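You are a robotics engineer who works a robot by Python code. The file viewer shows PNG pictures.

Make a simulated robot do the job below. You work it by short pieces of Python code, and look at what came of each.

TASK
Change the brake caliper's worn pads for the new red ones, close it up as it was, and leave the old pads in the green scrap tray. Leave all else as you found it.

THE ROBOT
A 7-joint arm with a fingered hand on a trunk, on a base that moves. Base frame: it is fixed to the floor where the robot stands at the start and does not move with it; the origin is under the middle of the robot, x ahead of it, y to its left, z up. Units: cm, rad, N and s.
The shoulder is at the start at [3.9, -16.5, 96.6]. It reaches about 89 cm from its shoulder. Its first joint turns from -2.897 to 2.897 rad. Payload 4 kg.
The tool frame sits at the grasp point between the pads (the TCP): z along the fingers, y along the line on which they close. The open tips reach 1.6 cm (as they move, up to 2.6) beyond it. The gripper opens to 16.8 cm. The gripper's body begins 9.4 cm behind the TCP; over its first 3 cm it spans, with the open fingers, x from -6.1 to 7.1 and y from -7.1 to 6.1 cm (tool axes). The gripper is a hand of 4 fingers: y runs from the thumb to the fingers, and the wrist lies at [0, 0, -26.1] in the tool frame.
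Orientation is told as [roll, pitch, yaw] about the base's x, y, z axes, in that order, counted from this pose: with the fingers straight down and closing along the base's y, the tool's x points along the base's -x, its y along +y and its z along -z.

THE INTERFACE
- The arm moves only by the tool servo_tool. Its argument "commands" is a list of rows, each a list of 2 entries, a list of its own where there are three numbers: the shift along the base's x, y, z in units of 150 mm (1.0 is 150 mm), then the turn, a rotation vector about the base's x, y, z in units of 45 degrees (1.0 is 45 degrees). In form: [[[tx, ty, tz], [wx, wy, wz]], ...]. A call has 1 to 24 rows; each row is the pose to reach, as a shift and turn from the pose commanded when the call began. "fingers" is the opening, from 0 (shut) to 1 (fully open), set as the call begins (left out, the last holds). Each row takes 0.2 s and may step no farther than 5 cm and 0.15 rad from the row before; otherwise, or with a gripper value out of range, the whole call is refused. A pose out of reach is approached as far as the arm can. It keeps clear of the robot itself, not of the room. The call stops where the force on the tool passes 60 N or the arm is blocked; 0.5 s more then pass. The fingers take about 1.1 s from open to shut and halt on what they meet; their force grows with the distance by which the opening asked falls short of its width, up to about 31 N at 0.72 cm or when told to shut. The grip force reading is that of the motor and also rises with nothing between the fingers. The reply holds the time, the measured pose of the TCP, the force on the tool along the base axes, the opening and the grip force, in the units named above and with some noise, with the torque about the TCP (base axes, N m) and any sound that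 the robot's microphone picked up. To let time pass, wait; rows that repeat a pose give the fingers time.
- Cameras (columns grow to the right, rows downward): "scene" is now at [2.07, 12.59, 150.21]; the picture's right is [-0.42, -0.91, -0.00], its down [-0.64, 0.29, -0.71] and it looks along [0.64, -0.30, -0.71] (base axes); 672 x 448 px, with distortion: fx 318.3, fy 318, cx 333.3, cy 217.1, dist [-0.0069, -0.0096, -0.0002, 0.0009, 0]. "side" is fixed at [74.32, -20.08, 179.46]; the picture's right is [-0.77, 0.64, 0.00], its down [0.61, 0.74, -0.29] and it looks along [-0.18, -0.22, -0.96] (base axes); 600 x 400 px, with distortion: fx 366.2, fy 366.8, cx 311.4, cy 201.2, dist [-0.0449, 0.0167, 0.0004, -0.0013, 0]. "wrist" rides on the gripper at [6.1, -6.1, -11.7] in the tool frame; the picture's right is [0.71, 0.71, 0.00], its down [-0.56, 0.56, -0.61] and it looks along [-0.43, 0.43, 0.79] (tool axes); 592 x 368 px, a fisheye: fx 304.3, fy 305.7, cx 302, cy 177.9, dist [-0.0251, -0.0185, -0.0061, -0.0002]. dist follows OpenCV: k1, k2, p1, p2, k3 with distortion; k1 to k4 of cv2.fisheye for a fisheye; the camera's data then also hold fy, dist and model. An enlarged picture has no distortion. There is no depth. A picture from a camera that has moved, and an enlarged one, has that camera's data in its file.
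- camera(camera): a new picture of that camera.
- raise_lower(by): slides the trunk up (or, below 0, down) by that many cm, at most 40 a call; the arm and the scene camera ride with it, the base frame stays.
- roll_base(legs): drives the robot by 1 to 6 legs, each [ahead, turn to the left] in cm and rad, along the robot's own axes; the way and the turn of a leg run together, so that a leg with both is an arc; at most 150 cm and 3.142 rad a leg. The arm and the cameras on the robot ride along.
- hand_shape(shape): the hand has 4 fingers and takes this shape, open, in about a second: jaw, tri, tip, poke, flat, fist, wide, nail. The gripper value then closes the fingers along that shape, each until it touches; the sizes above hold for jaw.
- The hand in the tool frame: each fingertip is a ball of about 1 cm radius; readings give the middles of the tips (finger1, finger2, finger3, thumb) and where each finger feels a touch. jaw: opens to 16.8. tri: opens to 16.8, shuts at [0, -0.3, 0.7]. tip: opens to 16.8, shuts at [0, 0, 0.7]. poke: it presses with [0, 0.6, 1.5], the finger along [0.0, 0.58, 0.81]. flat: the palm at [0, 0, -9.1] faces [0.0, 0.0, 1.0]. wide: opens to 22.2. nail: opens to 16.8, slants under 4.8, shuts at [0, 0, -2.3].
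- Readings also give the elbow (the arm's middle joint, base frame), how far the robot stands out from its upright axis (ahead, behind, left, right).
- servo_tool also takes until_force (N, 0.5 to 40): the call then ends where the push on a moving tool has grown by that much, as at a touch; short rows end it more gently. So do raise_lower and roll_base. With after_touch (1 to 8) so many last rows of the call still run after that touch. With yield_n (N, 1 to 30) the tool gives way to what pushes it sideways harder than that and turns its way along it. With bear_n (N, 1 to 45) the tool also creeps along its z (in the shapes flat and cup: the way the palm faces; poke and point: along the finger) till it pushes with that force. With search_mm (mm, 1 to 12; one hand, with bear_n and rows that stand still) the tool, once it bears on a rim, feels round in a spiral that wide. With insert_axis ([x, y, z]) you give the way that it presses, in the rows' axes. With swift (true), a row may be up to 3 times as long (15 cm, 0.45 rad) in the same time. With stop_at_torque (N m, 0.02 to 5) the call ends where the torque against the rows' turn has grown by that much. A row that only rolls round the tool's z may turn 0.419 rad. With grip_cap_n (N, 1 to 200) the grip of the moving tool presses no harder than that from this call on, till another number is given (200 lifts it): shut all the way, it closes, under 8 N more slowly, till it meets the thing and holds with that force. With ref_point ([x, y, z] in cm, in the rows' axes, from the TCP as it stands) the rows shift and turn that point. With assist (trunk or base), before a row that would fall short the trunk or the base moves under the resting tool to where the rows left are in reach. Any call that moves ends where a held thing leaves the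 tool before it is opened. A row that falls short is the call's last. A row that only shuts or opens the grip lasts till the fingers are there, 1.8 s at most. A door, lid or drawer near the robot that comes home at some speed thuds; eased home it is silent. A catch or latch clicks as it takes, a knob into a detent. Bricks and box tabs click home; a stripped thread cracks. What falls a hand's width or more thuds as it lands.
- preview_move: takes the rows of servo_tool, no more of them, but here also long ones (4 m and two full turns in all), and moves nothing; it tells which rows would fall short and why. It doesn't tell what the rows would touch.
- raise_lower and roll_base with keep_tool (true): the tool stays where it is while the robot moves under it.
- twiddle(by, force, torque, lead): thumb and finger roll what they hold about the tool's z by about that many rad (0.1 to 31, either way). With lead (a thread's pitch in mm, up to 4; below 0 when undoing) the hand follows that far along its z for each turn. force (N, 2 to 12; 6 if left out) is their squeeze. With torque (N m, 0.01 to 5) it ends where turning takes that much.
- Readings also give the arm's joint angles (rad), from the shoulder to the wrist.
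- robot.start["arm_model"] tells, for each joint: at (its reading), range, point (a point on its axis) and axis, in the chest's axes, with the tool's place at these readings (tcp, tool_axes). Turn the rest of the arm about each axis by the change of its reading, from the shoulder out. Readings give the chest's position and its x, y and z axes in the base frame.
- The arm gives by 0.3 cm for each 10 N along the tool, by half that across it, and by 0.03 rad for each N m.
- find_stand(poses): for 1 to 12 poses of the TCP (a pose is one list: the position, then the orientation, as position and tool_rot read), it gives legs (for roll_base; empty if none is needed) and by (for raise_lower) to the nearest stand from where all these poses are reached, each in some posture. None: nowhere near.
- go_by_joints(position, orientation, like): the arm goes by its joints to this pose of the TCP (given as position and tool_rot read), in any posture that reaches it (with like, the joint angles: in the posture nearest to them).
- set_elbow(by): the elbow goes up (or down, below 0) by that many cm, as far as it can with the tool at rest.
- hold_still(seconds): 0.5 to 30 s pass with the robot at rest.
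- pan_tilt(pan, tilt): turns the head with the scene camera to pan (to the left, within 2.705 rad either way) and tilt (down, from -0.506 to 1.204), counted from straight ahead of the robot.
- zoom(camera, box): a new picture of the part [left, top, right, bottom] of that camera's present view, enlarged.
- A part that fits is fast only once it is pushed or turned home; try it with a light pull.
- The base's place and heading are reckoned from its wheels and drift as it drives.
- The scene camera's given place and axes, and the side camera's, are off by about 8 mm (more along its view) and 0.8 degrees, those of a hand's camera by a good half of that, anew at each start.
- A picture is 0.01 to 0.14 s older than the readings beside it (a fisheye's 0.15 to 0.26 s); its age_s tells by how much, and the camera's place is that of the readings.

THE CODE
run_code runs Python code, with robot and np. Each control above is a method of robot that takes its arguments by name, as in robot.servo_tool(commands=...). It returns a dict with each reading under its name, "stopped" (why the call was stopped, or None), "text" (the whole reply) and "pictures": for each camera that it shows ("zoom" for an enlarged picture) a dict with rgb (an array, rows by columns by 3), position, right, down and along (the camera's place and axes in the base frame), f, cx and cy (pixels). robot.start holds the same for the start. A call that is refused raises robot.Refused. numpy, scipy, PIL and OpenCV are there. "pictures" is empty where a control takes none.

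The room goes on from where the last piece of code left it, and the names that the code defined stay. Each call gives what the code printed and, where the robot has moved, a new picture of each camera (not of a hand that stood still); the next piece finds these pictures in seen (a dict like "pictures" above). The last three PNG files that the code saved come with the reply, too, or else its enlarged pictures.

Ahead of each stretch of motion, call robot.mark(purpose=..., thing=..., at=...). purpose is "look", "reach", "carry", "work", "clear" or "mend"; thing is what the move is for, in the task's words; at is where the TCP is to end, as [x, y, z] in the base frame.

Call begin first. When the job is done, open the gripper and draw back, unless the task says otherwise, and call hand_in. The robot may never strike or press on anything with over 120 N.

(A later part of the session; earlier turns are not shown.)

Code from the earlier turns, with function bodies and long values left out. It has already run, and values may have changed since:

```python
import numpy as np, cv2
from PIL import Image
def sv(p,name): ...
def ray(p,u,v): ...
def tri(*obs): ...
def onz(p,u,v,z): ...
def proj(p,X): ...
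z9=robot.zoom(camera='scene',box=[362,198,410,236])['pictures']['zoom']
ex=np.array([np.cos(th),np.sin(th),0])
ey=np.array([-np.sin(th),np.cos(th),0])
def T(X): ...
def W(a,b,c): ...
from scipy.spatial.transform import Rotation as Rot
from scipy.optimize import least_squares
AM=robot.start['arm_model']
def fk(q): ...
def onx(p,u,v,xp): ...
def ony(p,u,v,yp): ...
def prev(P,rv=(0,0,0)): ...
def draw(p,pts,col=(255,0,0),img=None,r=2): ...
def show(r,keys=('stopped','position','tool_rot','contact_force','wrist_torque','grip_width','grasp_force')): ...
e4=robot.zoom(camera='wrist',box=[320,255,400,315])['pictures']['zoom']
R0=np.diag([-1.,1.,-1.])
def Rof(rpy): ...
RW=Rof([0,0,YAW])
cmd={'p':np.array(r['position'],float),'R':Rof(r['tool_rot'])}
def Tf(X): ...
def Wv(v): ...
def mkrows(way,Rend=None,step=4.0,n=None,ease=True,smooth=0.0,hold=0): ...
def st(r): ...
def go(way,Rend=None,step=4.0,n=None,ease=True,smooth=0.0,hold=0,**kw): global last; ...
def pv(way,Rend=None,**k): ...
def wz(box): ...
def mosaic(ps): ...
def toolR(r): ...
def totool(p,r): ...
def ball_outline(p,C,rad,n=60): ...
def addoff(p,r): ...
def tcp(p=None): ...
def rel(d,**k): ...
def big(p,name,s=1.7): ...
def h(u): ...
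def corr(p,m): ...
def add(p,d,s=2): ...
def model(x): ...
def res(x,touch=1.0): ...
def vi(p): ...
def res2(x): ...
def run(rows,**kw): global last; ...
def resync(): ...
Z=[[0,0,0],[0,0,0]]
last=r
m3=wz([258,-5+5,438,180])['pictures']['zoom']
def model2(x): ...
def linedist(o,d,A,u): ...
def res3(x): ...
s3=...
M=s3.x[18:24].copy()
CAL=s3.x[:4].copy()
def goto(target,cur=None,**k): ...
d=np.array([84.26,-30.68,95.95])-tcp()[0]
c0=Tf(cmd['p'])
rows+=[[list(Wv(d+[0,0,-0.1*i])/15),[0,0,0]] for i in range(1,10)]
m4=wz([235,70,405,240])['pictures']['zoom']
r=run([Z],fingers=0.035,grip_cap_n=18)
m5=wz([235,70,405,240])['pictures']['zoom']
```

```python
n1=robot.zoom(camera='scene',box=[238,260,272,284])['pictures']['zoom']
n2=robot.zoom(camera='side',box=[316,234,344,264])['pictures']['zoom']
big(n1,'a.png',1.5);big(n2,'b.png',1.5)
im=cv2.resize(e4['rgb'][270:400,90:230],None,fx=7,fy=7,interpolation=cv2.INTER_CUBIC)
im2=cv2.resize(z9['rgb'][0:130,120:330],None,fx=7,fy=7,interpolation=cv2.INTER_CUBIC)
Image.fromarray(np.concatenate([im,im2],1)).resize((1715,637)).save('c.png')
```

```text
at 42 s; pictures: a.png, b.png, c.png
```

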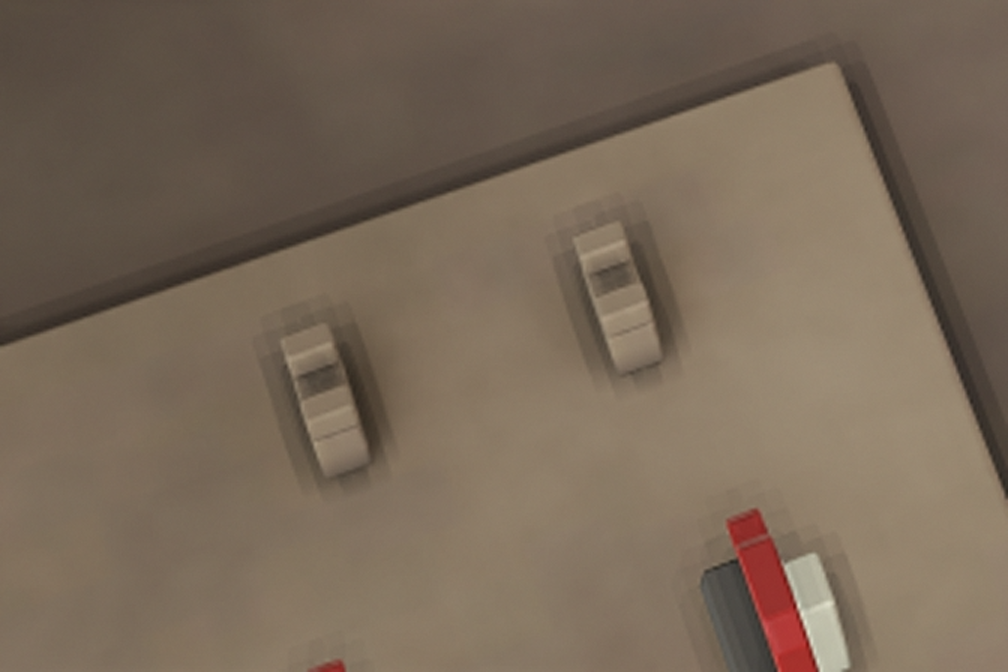

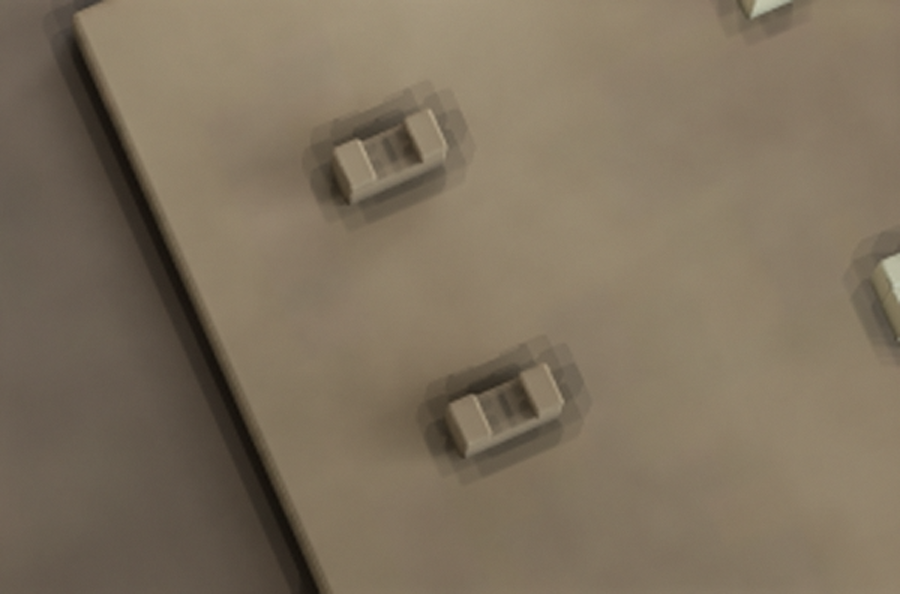

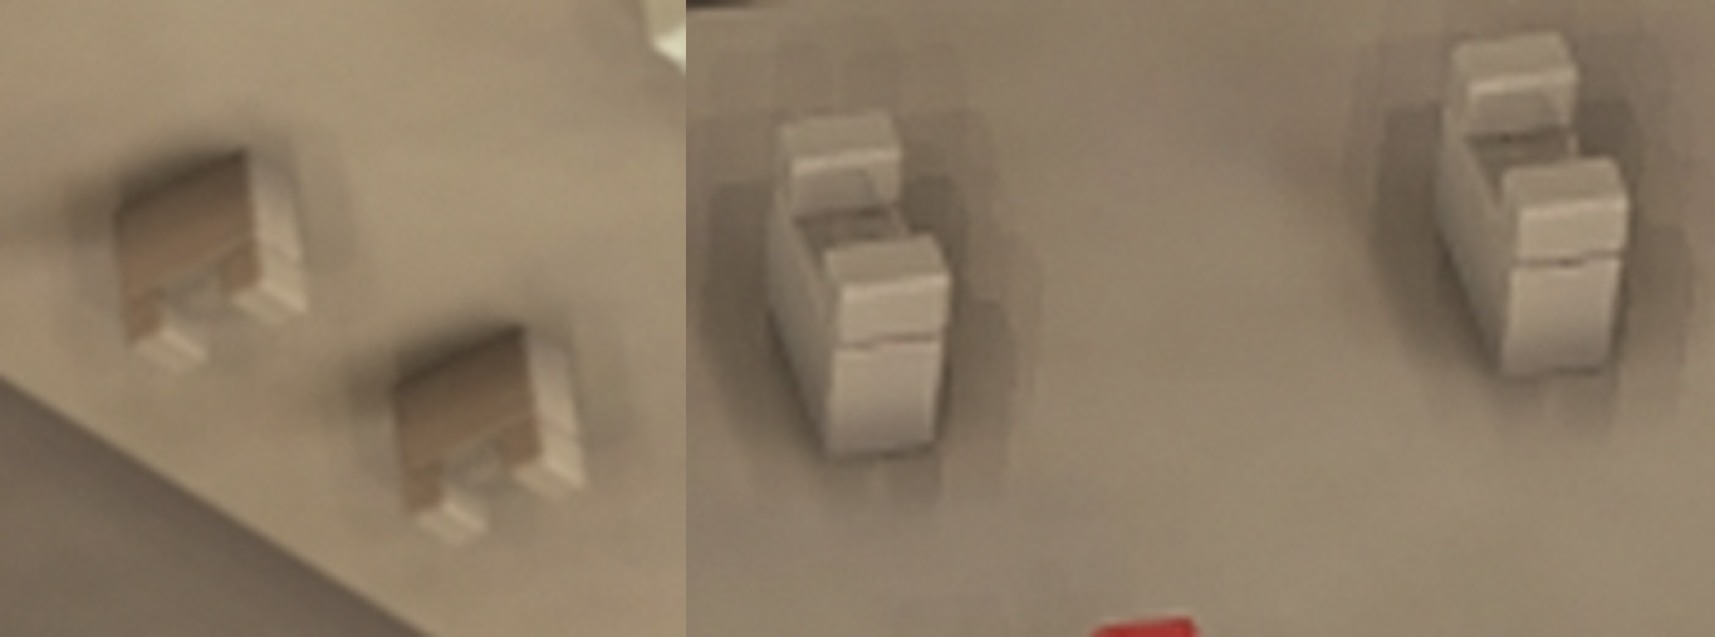

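```python
robot.mark(purpose='work',thing='pad retaining pin (pull out)',at=list(W(84.3,-32.5,95.43).round(1)))
r=rel((0.005,-1.8,0),n=6,ease=False,hold=1,until_force=9)
print(r['fingertips'],tcp())
m6=wz([235,60,405,230])['pictures']['zoom'];big(m6,'a.png',2)
```

```text
t 43.7 stop: None | T [ 84.22 -32.62  95.25] cmd [ 84.27 -32.6   95.43] rot [-0.001  0.    -0.   ] F [ 1.3 -0.2  1.1] M [-0.01  0.03  0.  ] w 0.69 g 3.3
    touch : [None, [0.12, 0.09, 0.78], None, [0.11, -0.28, 0.82]]
    joints allow a turn about the tool's z of : [3.665, -3.316]
[[11.06, -0.04, -0.16], [-0.02, 0.66, 0.4], [-10.96, -0.02, -0.22], [0.0, -0.8, 0.53]] (array([ 84.177, -32.602,  95.245]), array([0.0001, 0.0008, 0.0009]))
at 44 s; pictures: scene, wrist, side, a.png
```

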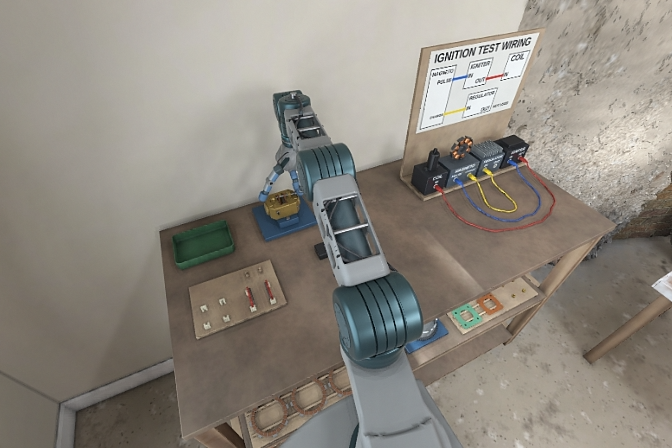

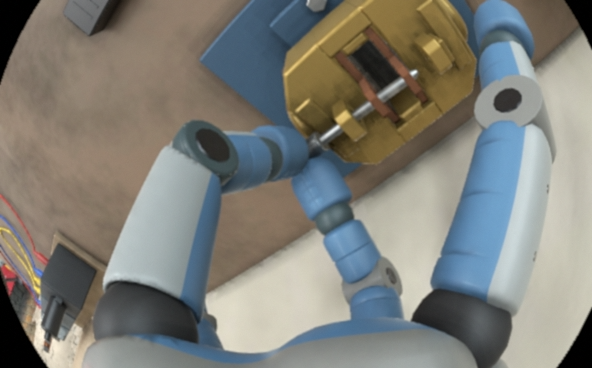

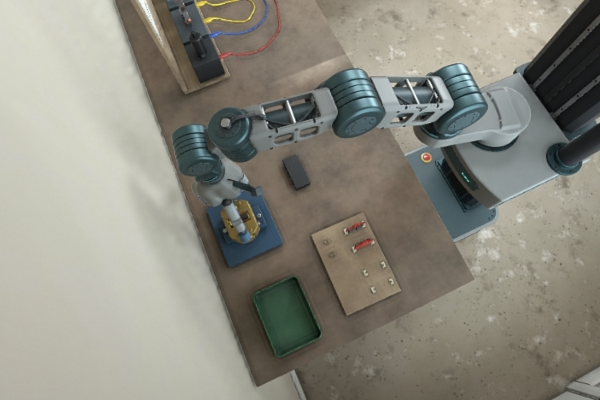

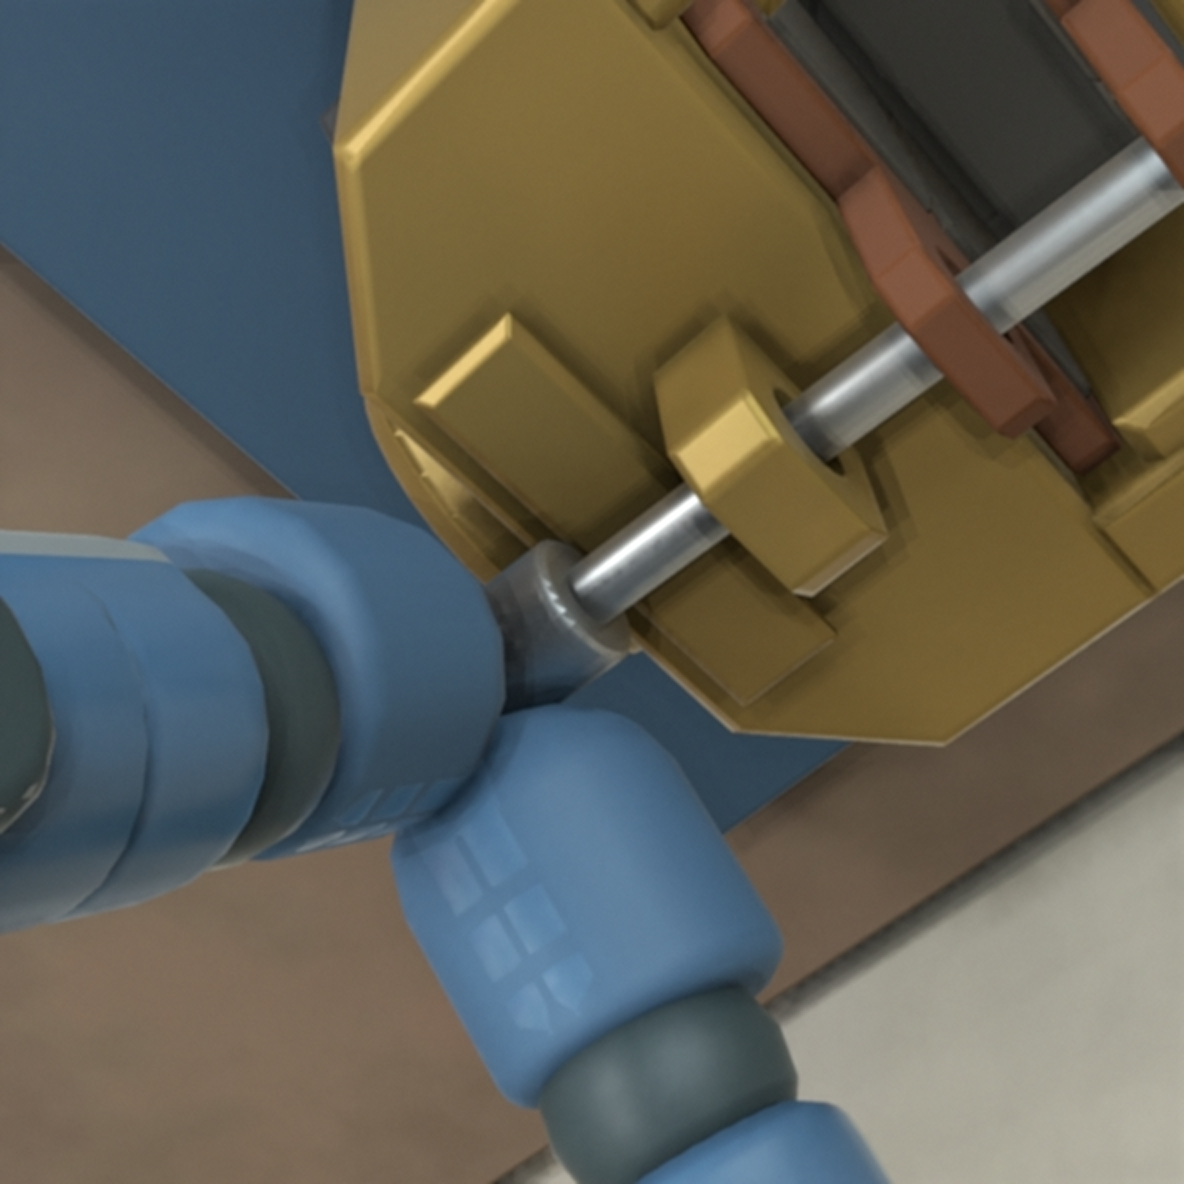

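```python
def C(p): return corr(p,M)
Rc_=Rot.from_rotvec([0,0,CAL[3]]).as_matrix()
def L2T(v): return CAL[:3]+Rc_@np.array(v,float)
def T2L(X): return Rc_.T@(np.array(X,float)-CAL[:3])
def onaxis(p,uv,s,A=(-0.03,0,0.84)):
    o,d=ray(p,(uv[0]+.5)/s-.5,(uv[1]+.5)/s-.5);A=Wv(L2T(A));u=Wv(Rc_@[0,1,0])
    t=np.linalg.lstsq(np.c_[d,-u],A-o,rcond=None)[0];return round(t[1],2),round(linedist(o,d,A,u),2)
m6b=wz([290,20,480,200])['pictures']['zoom']
print('head inner face',onaxis(C(m6),(588,601),2))
print('head end (home)',onaxis(C(m4),(437,680),2), onaxis(C(m3),(305,1250),2.5))
im=m6b['rgb'].copy()
pts=[L2T(v) for v in [(-3.527,3.346,0),(-3.527,-3.346,0),(3.54,-3.36,0),(3.54,3.36,0),(-3.527,1.268,0),(-3.527,-1.268,0),(-0.554,-2.873,1.6),(-0.554,2.2,1.6),(-2.168,-4.512,0),(2.168,-4.512,0)]]
im=draw(C(m6b),[Wv(p) for p in pts],img=im,r=2)
im=draw(C(m6b),[Wv(L2T((-0.03,y,0.84))) for y in np.arange(-6,3.1,0.5)],(0,255,0),img=im,r=1)
Image.fromarray(cv2.resize(im,None,fx=2,fy=2,interpolation=cv2.INTER_CUBIC)).save('a.png')
def Rtilt(al,be):
    # al: about x' (finger on the +y' side rises); be: wrist leans toward the robot
    return Rot.from_rotvec(ex*al).as_matrix()@Rot.from_rotvec(-ey*be).as_matrix()@RW if False else Rot.from_rotvec(-ey*be).as_matrix()@Rot.from_rotvec(ex*al).as_matrix()@RW
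AL,BE=np.radians(7),np.radians(5)
Rt=Rtilt(AL,BE)@R0
print('finger1',Tf(Rt@[11.2,0,-0.3]).round(2),'finger3',Tf(Rt@[-11.2,0,-0.3]).round(2),'tips',Tf(Rt@[0,0,0.65]).round(2),'wrist',Tf(Rt@[0,0,-26.1]).round(2))
pv([(84.2,-32.1,94.8),(84.2,-37,94.8),(84.2,-37,97)],Rtilt(AL,BE),n=8)
```

```text
head inner face (np.float64(-4.27), np.float64(0.19))
head end (home) (np.float64(-4.08), np.float64(0.05)) (np.float64(-4.1), np.float64(0.01))
finger1 [-0.14 11.08  1.66] finger3 [  0.09 -11.15  -1.06] tips [ 0.06  0.08 -0.64] wrist [-2.26 -3.18 25.81]
would fall short: row 6, 7, 8 (row 6: the arm can't take that pose from this posture; short by 0.7 cm and 0.017 rad; no clear posture reaches the last pose from here; it does with the base 10.0 cm ahead and 0.0 to the left; it does with the tool turned by [0.14, -0.227, 0.0] rad about the base axes; with assist the robot looks for a place from which the rows are in reach)
fingertips at the last pose, as now bent (base frame): [[74.2, -47.5, 98.3], [72.2, -58.0, 96.5], [68.7, -68.5, 95.6], [70.7, -57.6, 96.2]]
at 44 s; pictures: scene, wrist, side, a.png
```

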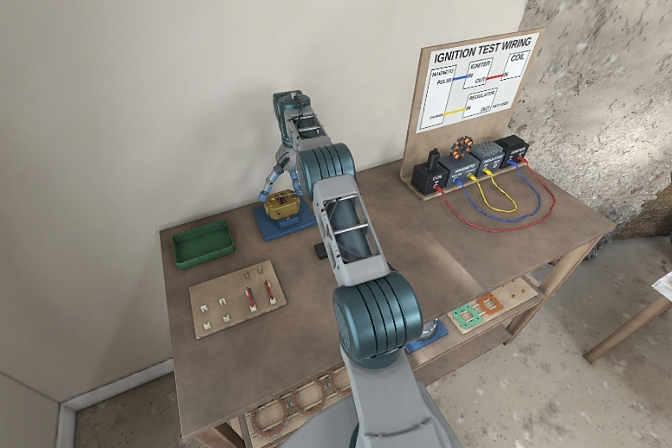

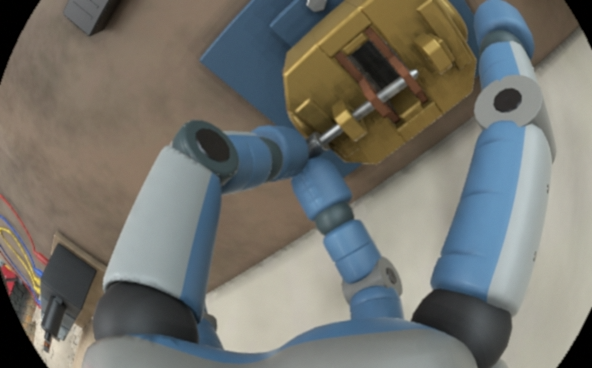

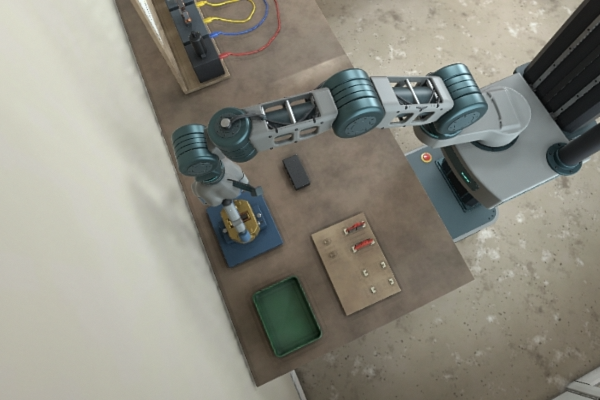

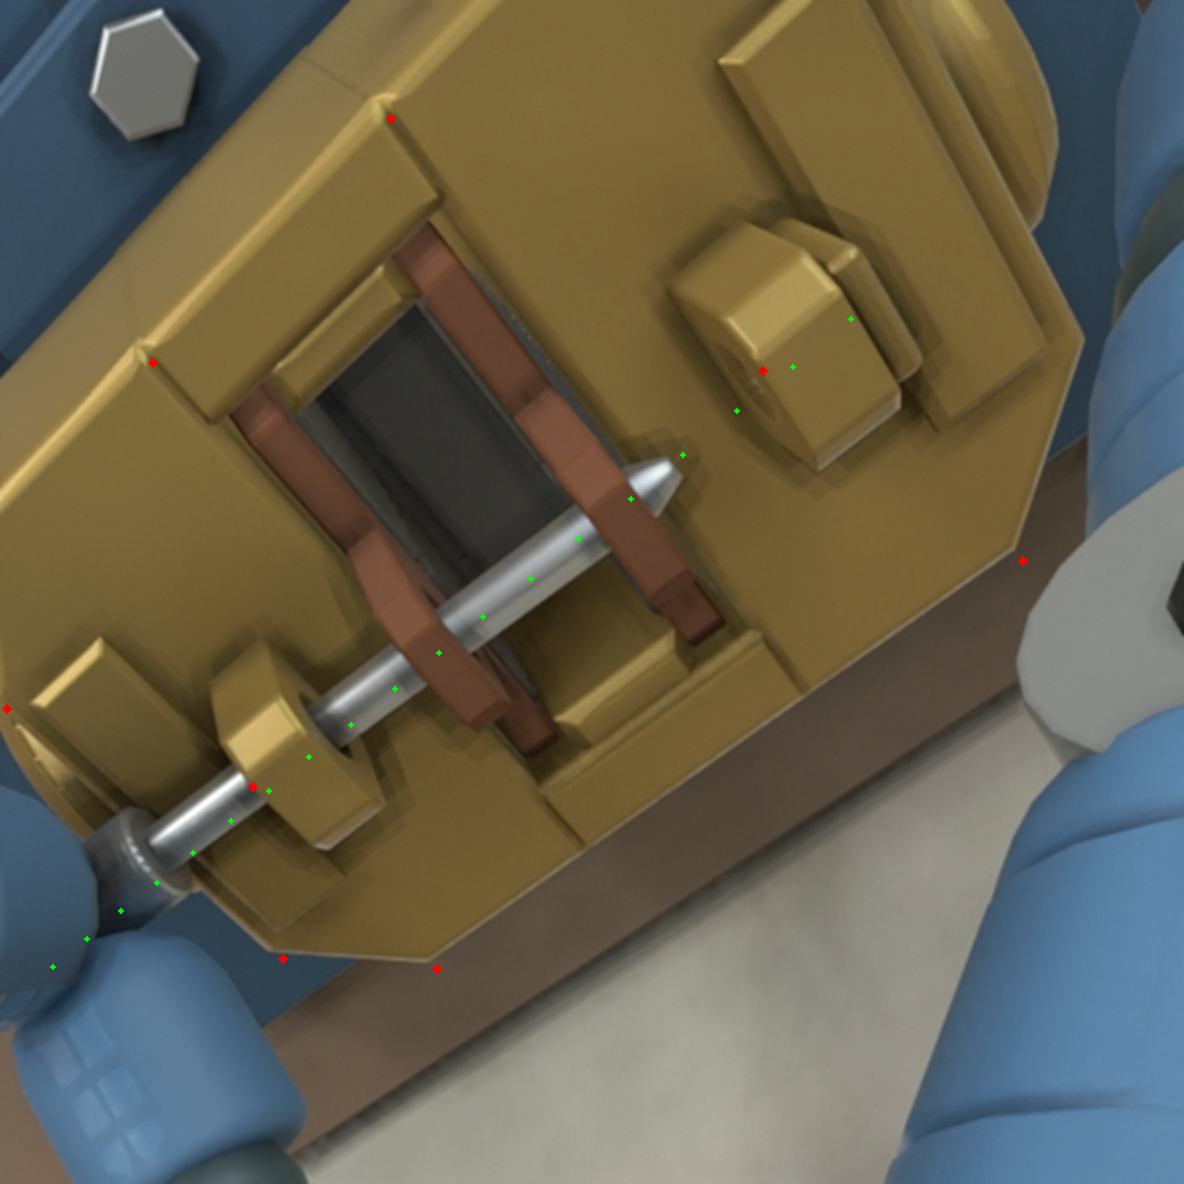

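```python
def pv2(legs):
    rows=[];keep=(cmd['p'].copy(),cmd['R'].copy())
    for P,R in legs:
        rows.append([list((Wv(P)-keep[0])/15),list(Rot.from_matrix(R@keep[1].T).as_rotvec()/(np.pi/4))])
    return robot.preview_move(commands=rows)['text'].split('\nfingertips')[0]
for be in (5,7,9,12):
    R=Rtilt(AL,np.radians(be))
    print(be,pv2([((84.2,-32.1,94.8),R)]+[((84.2,y,94.8),R) for y in (-33,-34,-35,-36,-36.5,-37,-38)]+[((80,-37,97),R)]))
def ik(P,R,q0):
    ch=np.array(last['chest position']);A=np.array(last['chest axes']).T
    Pt=A.T@(Wv(P)-ch);Rt=A.T@R@R0
    def f(q):
        p,Rq,_=fk(q);return np.r_[p-Pt,30*Rot.from_matrix(Rq@Rt.T).as_rotvec(),0.05*(q[1])]
    lo,hi=np.array(AM['range']).T
    s=least_squares(f,np.clip(q0,lo+1e-3,hi-1e-3),bounds=(lo,hi));return s.x.round(2),np.linalg.norm(s.fun[:6]).round(2)
print(last['joint angles'])
for be in (5,9): print(ik((84.2,-36.7,94.8),Rtilt(AL,np.radians(be)),last['joint angles']))
```

```text
5 would fall short: row 8 (row 8: the arm can't take that pose from this posture; short by 0.8 cm and 0.0 rad; another posture of the arm reaches the last pose; with assist the robot looks for a place from which the rows are in reach)
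7 every row is in reach
9 every row is in reach
12 every row is in reach
[0.232, -0.124, 1.028, 0.663, 0.003, 1.45, -0.117]
(array([ 0.28,  0.05,  1.05,  0.65, -0.67,  1.34,  0.33]), np.float64(0.18))
(array([ 0.3 , -0.  ,  0.88,  0.97, -0.41,  1.15,  0.07]), np.float64(0.0))
at 44 s; pictures: scene, wrist, side
```

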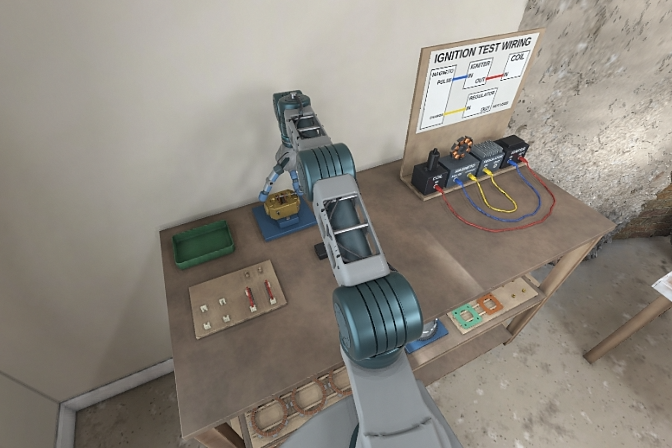

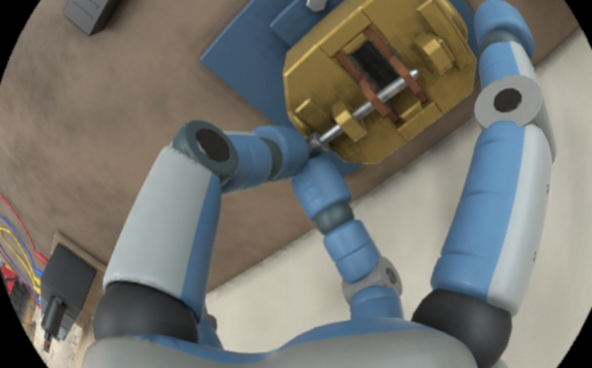

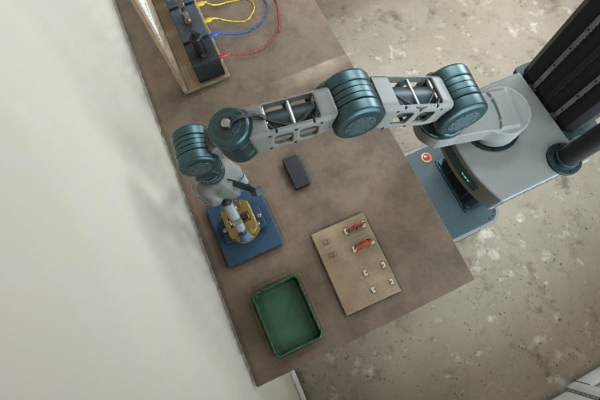

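```python
BE=np.radians(7); RP=Rtilt(AL,BE)
ball=np.array([84.27,-26.933-5.15,93.98]); BIAS=np.array([0,0.04,-0.1])
tgt=ball-Tf(RP@R0@[0,0,0.65])-BIAS; print(tgt)
robot.mark(purpose='reach',thing='pad retaining pin (head)',at=list(Wv(tgt).round(1)))
rows=[Z]+mkrows([tgt+[0,0,0.85]],RP,n=4)
d=np.array(rows[-1][0])
rows+=[[list(d+[0,0,-0.85*i/6/15]),rows[-1][1]] for i in range(1,7)]; rows+=[rows[-1]]
r=run(rows,fingers=0.13,until_force=2.5)
if r['stopped']: cmd['R']=RP
print(r['fingertips'],tcp())
m7=wz([235,60,405,230])['pictures']['zoom'];big(m7,'a.png',2)
```

```text
[ 84.19137538 -32.20221507  94.72034611]
t 46.6 stop: stopped in row 9: the force on the tool changed by as much as was asked; the commanded pose now lies on the row's line, as far along as the tool got | T [ 84.24 -32.11  95.23] cmd [ 84.13 -32.01  95.15] rot [0.124 0.122 0.018] F [-0.7  0.   0.6] M [0.03 0.02 0.04] w 2.24 g 0.1
    joints allow a turn about the tool's z of : [2.793, -3.84]
    stopped in row 9 : the force on the tool changed by as much as was asked; the commanded pose now lies on the row's line, as far along as the tool got
[[12.4, 0.03, -1.32], [-0.02, 1.88, 0.61], [-12.38, -0.09, -1.32], [0.0, -1.97, 0.65]] (array([ 84.13 , -32.011,  95.15 ]), array([ 0.1244, -0.1207,  0.0102]))
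at 47 s; pictures: scene, wrist, side, a.png
```

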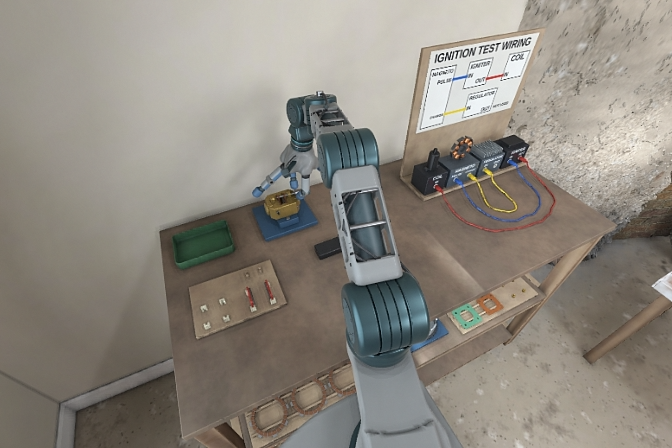

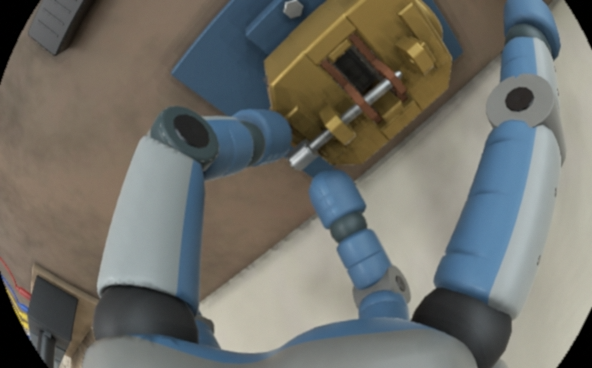

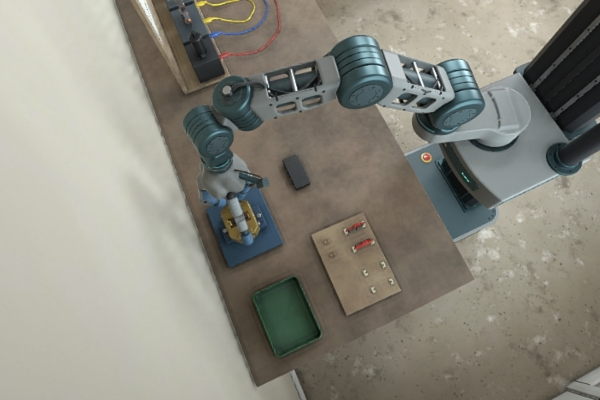

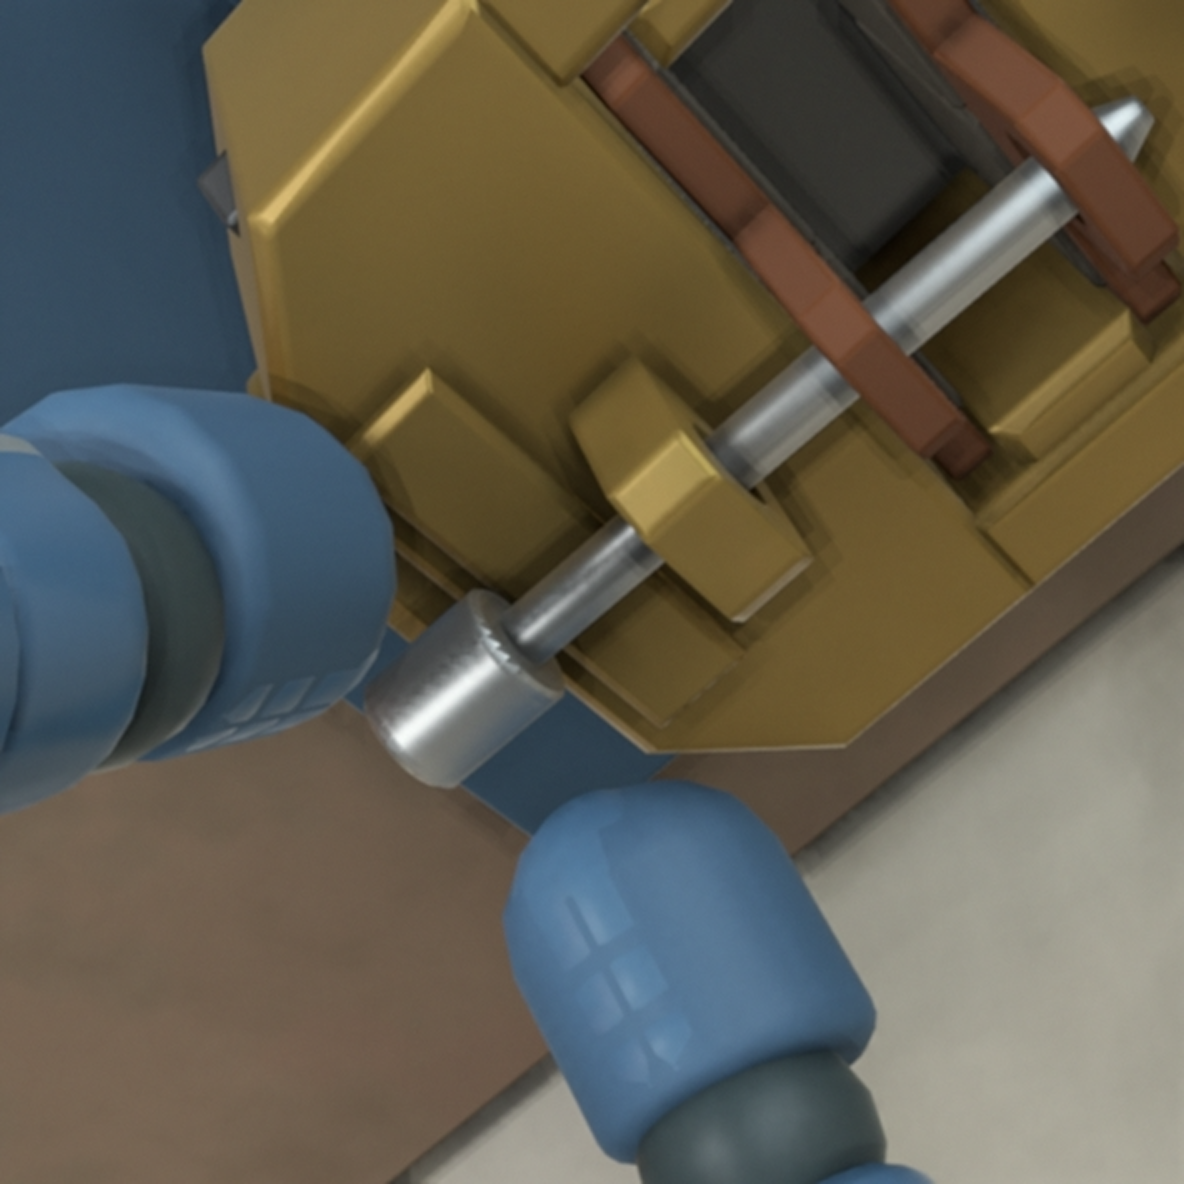

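```python
r=rel((0.04,0,0.03),n=1,hold=3,fingers=0.045,grip_cap_n=5)
print(r['fingertips'])
robot.mark(purpose='work',thing='pad retaining pin (pull out)',at=list(Wv(Tf(cmd['p'])+[0,-0.85,0]).round(1)))
r=rel((0,-0.85,0),n=3,ease=False,hold=2,until_force=8)
print(r['fingertips'],tcp())
m8=wz([235,60,405,230])['pictures']['zoom'];big(m8,'a.png',2)
```

```text
t 48.6 stop: None | T [ 84.11 -32.19  95.27] cmd [ 84.17 -32.01  95.18] rot [0.124 0.122 0.018] F [ 0.4 -0.6  0.3] M [0.   0.   0.03] w 1.07 g 5.5
    mean force : [-0.13, -0.18, 0.43]
    touch : [None, [0.06, 0.07, 0.76], None, [0.05, -0.3, 0.8]]
    joints allow a turn about the tool's z of : [2.793, -3.84]
[[11.18, -0.01, -0.29], [0.02, 0.78, 0.32], [-11.04, 0.0, -0.29], [0.02, -0.91, 0.42]]
t 50.0 stop: stopped in row 5: the held thing left the tool; the commanded pose is now the measured one | T [ 84.33 -33.05  95.26] cmd [ 84.33 -33.05  95.26] rot [0.124 0.122 0.018] F [ 0.5 -0.3 -0.1] M [0.01 0.01 0.01] w 1.06 g 5.0
    mean force : [0.47, -0.56, 1.46]
    joints allow a turn about the tool's z of : [2.793, -3.665]
    stopped in row 5 : the held thing left the tool; the commanded pose is now the measured one
[[10.24, 0.09, 0.28], [0.02, 0.78, 0.32], [-10.31, 0.04, 0.24], [0.02, -0.91, 0.42]] (array([ 84.302, -33.076,  95.33 ]), array([ 0.1249, -0.1238,  0.0087]))
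at 50 s; pictures: scene, wrist, side, a.png
```

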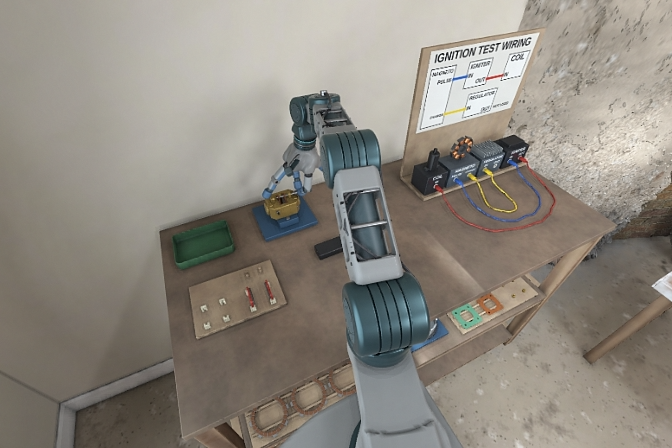

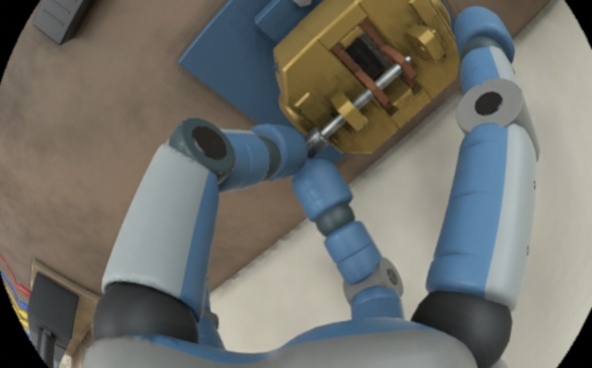

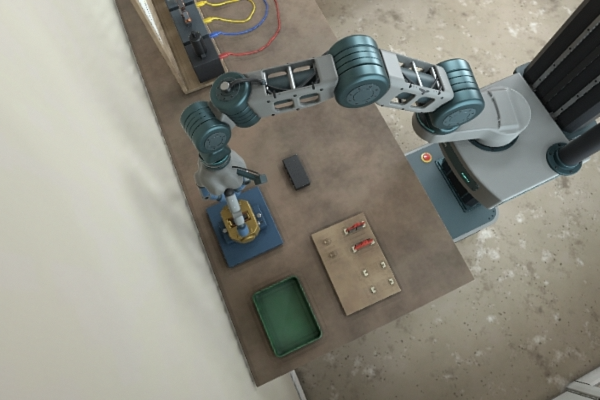

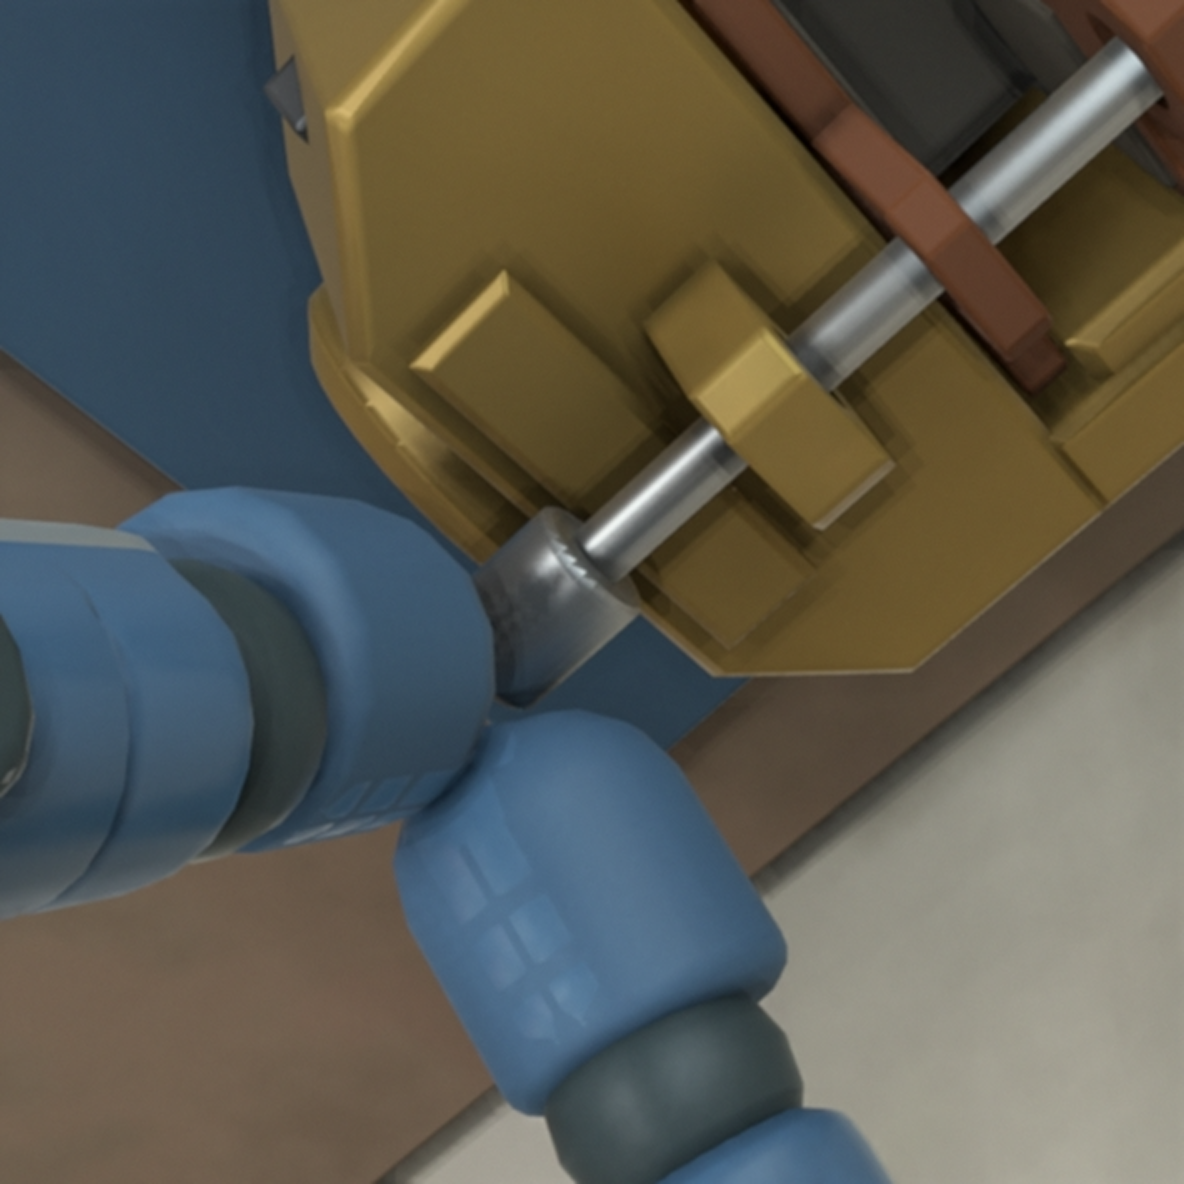

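```python
MP=dict(tnL=(-3.527,3.346,0),tnR=(-3.527,-3.346,0),tfR=(3.54,-3.36,0),tfL=(3.54,3.36,0),tcL=(-2.168,4.512,0),tcR=(-2.168,-4.512,0),tcfR=(2.18,-4.52,0),tcfL=(2.18,4.52,0),
 snL=(-3.527,1.268,0),snR=(-3.527,-1.268,0),sfR=(3.54,-1.268,0),sfL=(3.54,1.268,0),gLa=(-1.949,4.221,.238),gLb=(-1.949,3.316,.238),gRa=(-1.949,-3.316,.238),gRb=(-1.949,-4.221,.238),
 lRa=(-.554,-2.873,1.598),lRb=(-.554,-2.202,1.598),lRc=(.554,-2.873,1.598),lRd=(.554,-2.202,1.598),lLa=(-.554,2.202,1.598),lLb=(-.554,2.873,1.598),lLc=(.554,2.202,1.598),lLd=(.554,2.873,1.598),
 pnR=(-2.643,-1.268,0),pnL=(-2.643,1.268,0),pfL=(2.643,1.268,0),pfR=(2.643,-1.268,0),bolt=(-4.578,0,-3.979))
def pnp(p,pts,s=2,sd=0.1,verbose=True):
    q=C(p);X=np.array([Wv(L2T(MP[k])) for k in pts]);uv=(np.array(list(pts.values()),float)+.5)/s-.5
    def f(d):
        qq=dict(q);qq['position']=q['position']+Wv(d);return np.r_[(proj(qq,X)-uv).ravel()/1.2,d/sd]
    so=least_squares(f,np.zeros(3),loss='soft_l1');qq=dict(q);qq['position']=q['position']+Wv(so.x)
    t=tcp(p)[0]+so.x
    if verbose: print('shift',so.x.round(3),'TCP',t.round(3),'local',T2L(t).round(3),'res',(so.fun[:-3]*1.2).round(1))
    qq['tcp']=t
    return qq
q7=pnp(m7,dict(tnR=(262,224),gRa=(428,373),tfR=(845,746),tcfR=(650,752),sfR=(1031,587),lRa=(617,499),lRb=(687,434),lRc=(736,619),lRd=(807,560),pnR=(568,84),pfR=(980,521)))
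q8=pnp(m8,dict(tnR=(343,119),gRa=(503,275),gRb=(417,368),tfR=(912,669),tcfR=(718,674),sfR=(1103,505),lRa=(702,401),lRb=(771,337),lRc=(820,525),lRd=(890,466),pfR=(1054,440)))
q6=pnp(m6,dict(tnR=(347,153),gRa=(508,317),gRb=(422,404),tfR=(942,745),tcfR=(735,731),sfR=(1151,594),lRa=(678,455),lRb=(746,394),lRc=(802,593),lRd=(881,535),pfR=(1097,520)))
q5=pnp(m5,dict(tnR=(170,243),gRa=(330,395),tfR=(775,782),sfR=(966,643),snR=(362,42),lRb=(548,478),lRd=(685,604),pnR=(460,130),pfR=(907,577)))
q4=pnp(m4,dict(tnR=(178,266),sfR=(981,668),snR=(371,60),lRa=(523,600),lRb=(586,543),lRc=(612,682),lRd=(695,630),pnR=(470,152),pfR=(922,600)))
for q,uv,ue in ((q7,(527,643),(410,738)),(q8,(599,563),None)):
    for zz in (0.84,0.74,0.64): print(zz,onaxis(q,uv,2,A=(-0.03,0,zz)), ue and onaxis(q,ue,2,A=(-0.03,0,zz)))
```

```text
shift [ 0.108 -0.118  0.104] TCP [ 84.238 -32.129  95.254] local [-0.07  -5.196  2.019] res [-1.1 -0.7 -0.7  0.3  0.3 -1.9  1.8 -1.9  1.5 -0.8 11.6 17.1 12.2 16.8 -0.2 -0.2 -0.8 -1.4 -4.   0.5 -1.2  2.4]
shift [-0.021  0.078  0.058] TCP [ 84.281 -32.998  95.388] local [-0.031 -6.065  2.153] res [-2.9 -0.2  0.   0.8 -0.9 -1.1  0.5 -1.4  1.1 -1.4  1.7 -0.5 10.5 17.1 12.9 14.9 -1.8  0.3 -0.9 -2.2 -1.3  0.7]
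shift [ 0.126 -0.003  0.084] TCP [ 84.303 -32.605  95.329] local [-0.007 -5.672  2.094] res [-1.1  0.8 -0.8  0.8 -1.9 -1.7  1.7 -2.2  2.2 -1.8  3.  -0.9 10.5 19.3 14.6 18.4 -1.1 -0.6 -2.8 -0.9 -0.8  1.5]
shift [ 0.024 -0.018  0.   ] TCP [ 84.328 -30.771  95.435] local [ 0.026 -3.838  2.2  ] res [-0.8  1.  -0.8 -0.   1.4 -3.1  2.3 -1.8  1.  -0.1 11.5 16.6 -5.8 -0.6 -2.4  0.8 -0.1 -0.2]
shift [-0.01  -0.055  0.132] TCP [ 84.252 -30.811  95.122] local [-0.05  -3.877  1.887] res [-0.7  0.   3.  -1.   3.   0.7 -3.6 -2.4 -0.3 -2.3  3.6  1.  -3.2  0.6 -0.6  0.2  0.5  1.3]
0.84 (np.float64(-4.25), np.float64(0.01)) (np.float64(-5.48), np.float64(0.08))
0.74 (np.float64(-4.27), np.float64(0.05)) (np.float64(-5.5), np.float64(0.03))
0.64 (np.float64(-4.29), np.float64(0.1)) (np.float64(-5.53), np.float64(0.03))
0.84 (np.float64(-4.3), np.float64(0.03)) None
0.74 (np.float64(-4.31), np.float64(0.08)) None
0.64 (np.float64(-4.33), np.float64(0.13)) None
at 50 s; pictures: none, as the robot has not moved
```

```python
def lgo(local,cur,R=None,**k):
    """move from true TCP cur (table frame) to caliper-local TCP position"""
    return go([Tf(cmd['p'])+L2T(local)-cur],R,**k)
cur=q8['tcp'].copy()
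t1=np.array([-0.11,-3.80,2.48])
robot.mark(purpose='mend',thing='pad retaining pin (hook the head)',at=list(Wv(L2T(t1)).round(1)))
c0=Tf(cmd['p']); off=c0-cur
r=run([Z]+mkrows([cur+off+[0,0.5,0.35],L2T(t1)+off],n=4,smooth=0.4),fingers=0.10)
t2=np.array([-0.11,-3.80,2.30]); t3=np.array([-0.11,-4.95,2.28])
robot.mark(purpose='work',thing='pad retaining pin (pull out)',at=list(Wv(L2T(t3)).round(1)))
r=go([L2T(t2)+off],n=2,hold=1,fingers=0.008,grip_cap_n=5); print(r['fingertips'])
m9=wz([235,60,405,230])['pictures']['zoom'];big(m9,'b.png',1.5)
r=go([L2T(t3)+off],n=4,ease=False,hold=2,until_force=6); print(r['fingertips'],tcp())
m10=wz([235,50,425,230])['pictures']['zoom'];big(m10,'a.png',2)
```

```text
t 51.8 stop: None | T [ 84.14 -30.7   95.82] cmd [ 84.24 -30.79  95.59] rot [0.124 0.122 0.018] F [-0.1  0.9  0.1] M [-0.01 -0.    0.  ] w 1.63 g 0.1
    joints allow a turn about the tool's z of : [2.793, -3.84]
t 53.3 stop: None | T [ 84.17 -30.73  95.48] cmd [ 84.24 -30.79  95.41] rot [0.124 0.122 0.018] F [-0.7 -1.   0.3] M [ 0.06 -0.02 -0.05] w 0.01 g 2.7
    joints allow a turn about the tool's z of : [2.793, -3.84]
[[11.59, 0.0, -0.62], [-0.01, 0.82, 0.66], [-11.63, -0.03, -0.64], [0.01, -0.63, 0.71]]
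t 55.1 stop: None | T [ 84.13 -31.81  95.5 ] cmd [ 84.24 -31.94  95.39] rot [0.124 0.122 0.018] F [ 0.7 -0.2  0.9] M [-0.01 -0.01  0.02] w 0.01 g 3.2
    mean force : [-0.22, 0.04, 0.47]
    joints allow a turn about the tool's z of : [2.793, -3.84]
[[11.35, -0.04, -0.38], [-0.01, 0.82, 0.66], [-11.45, 0.02, -0.48], [0.01, -0.63, 0.71]] (array([ 84.141, -31.8  ,  95.553]), array([ 0.1252, -0.1229,  0.0099]))
at 55 s; pictures: scene, wrist, side, b.png, a.png
```

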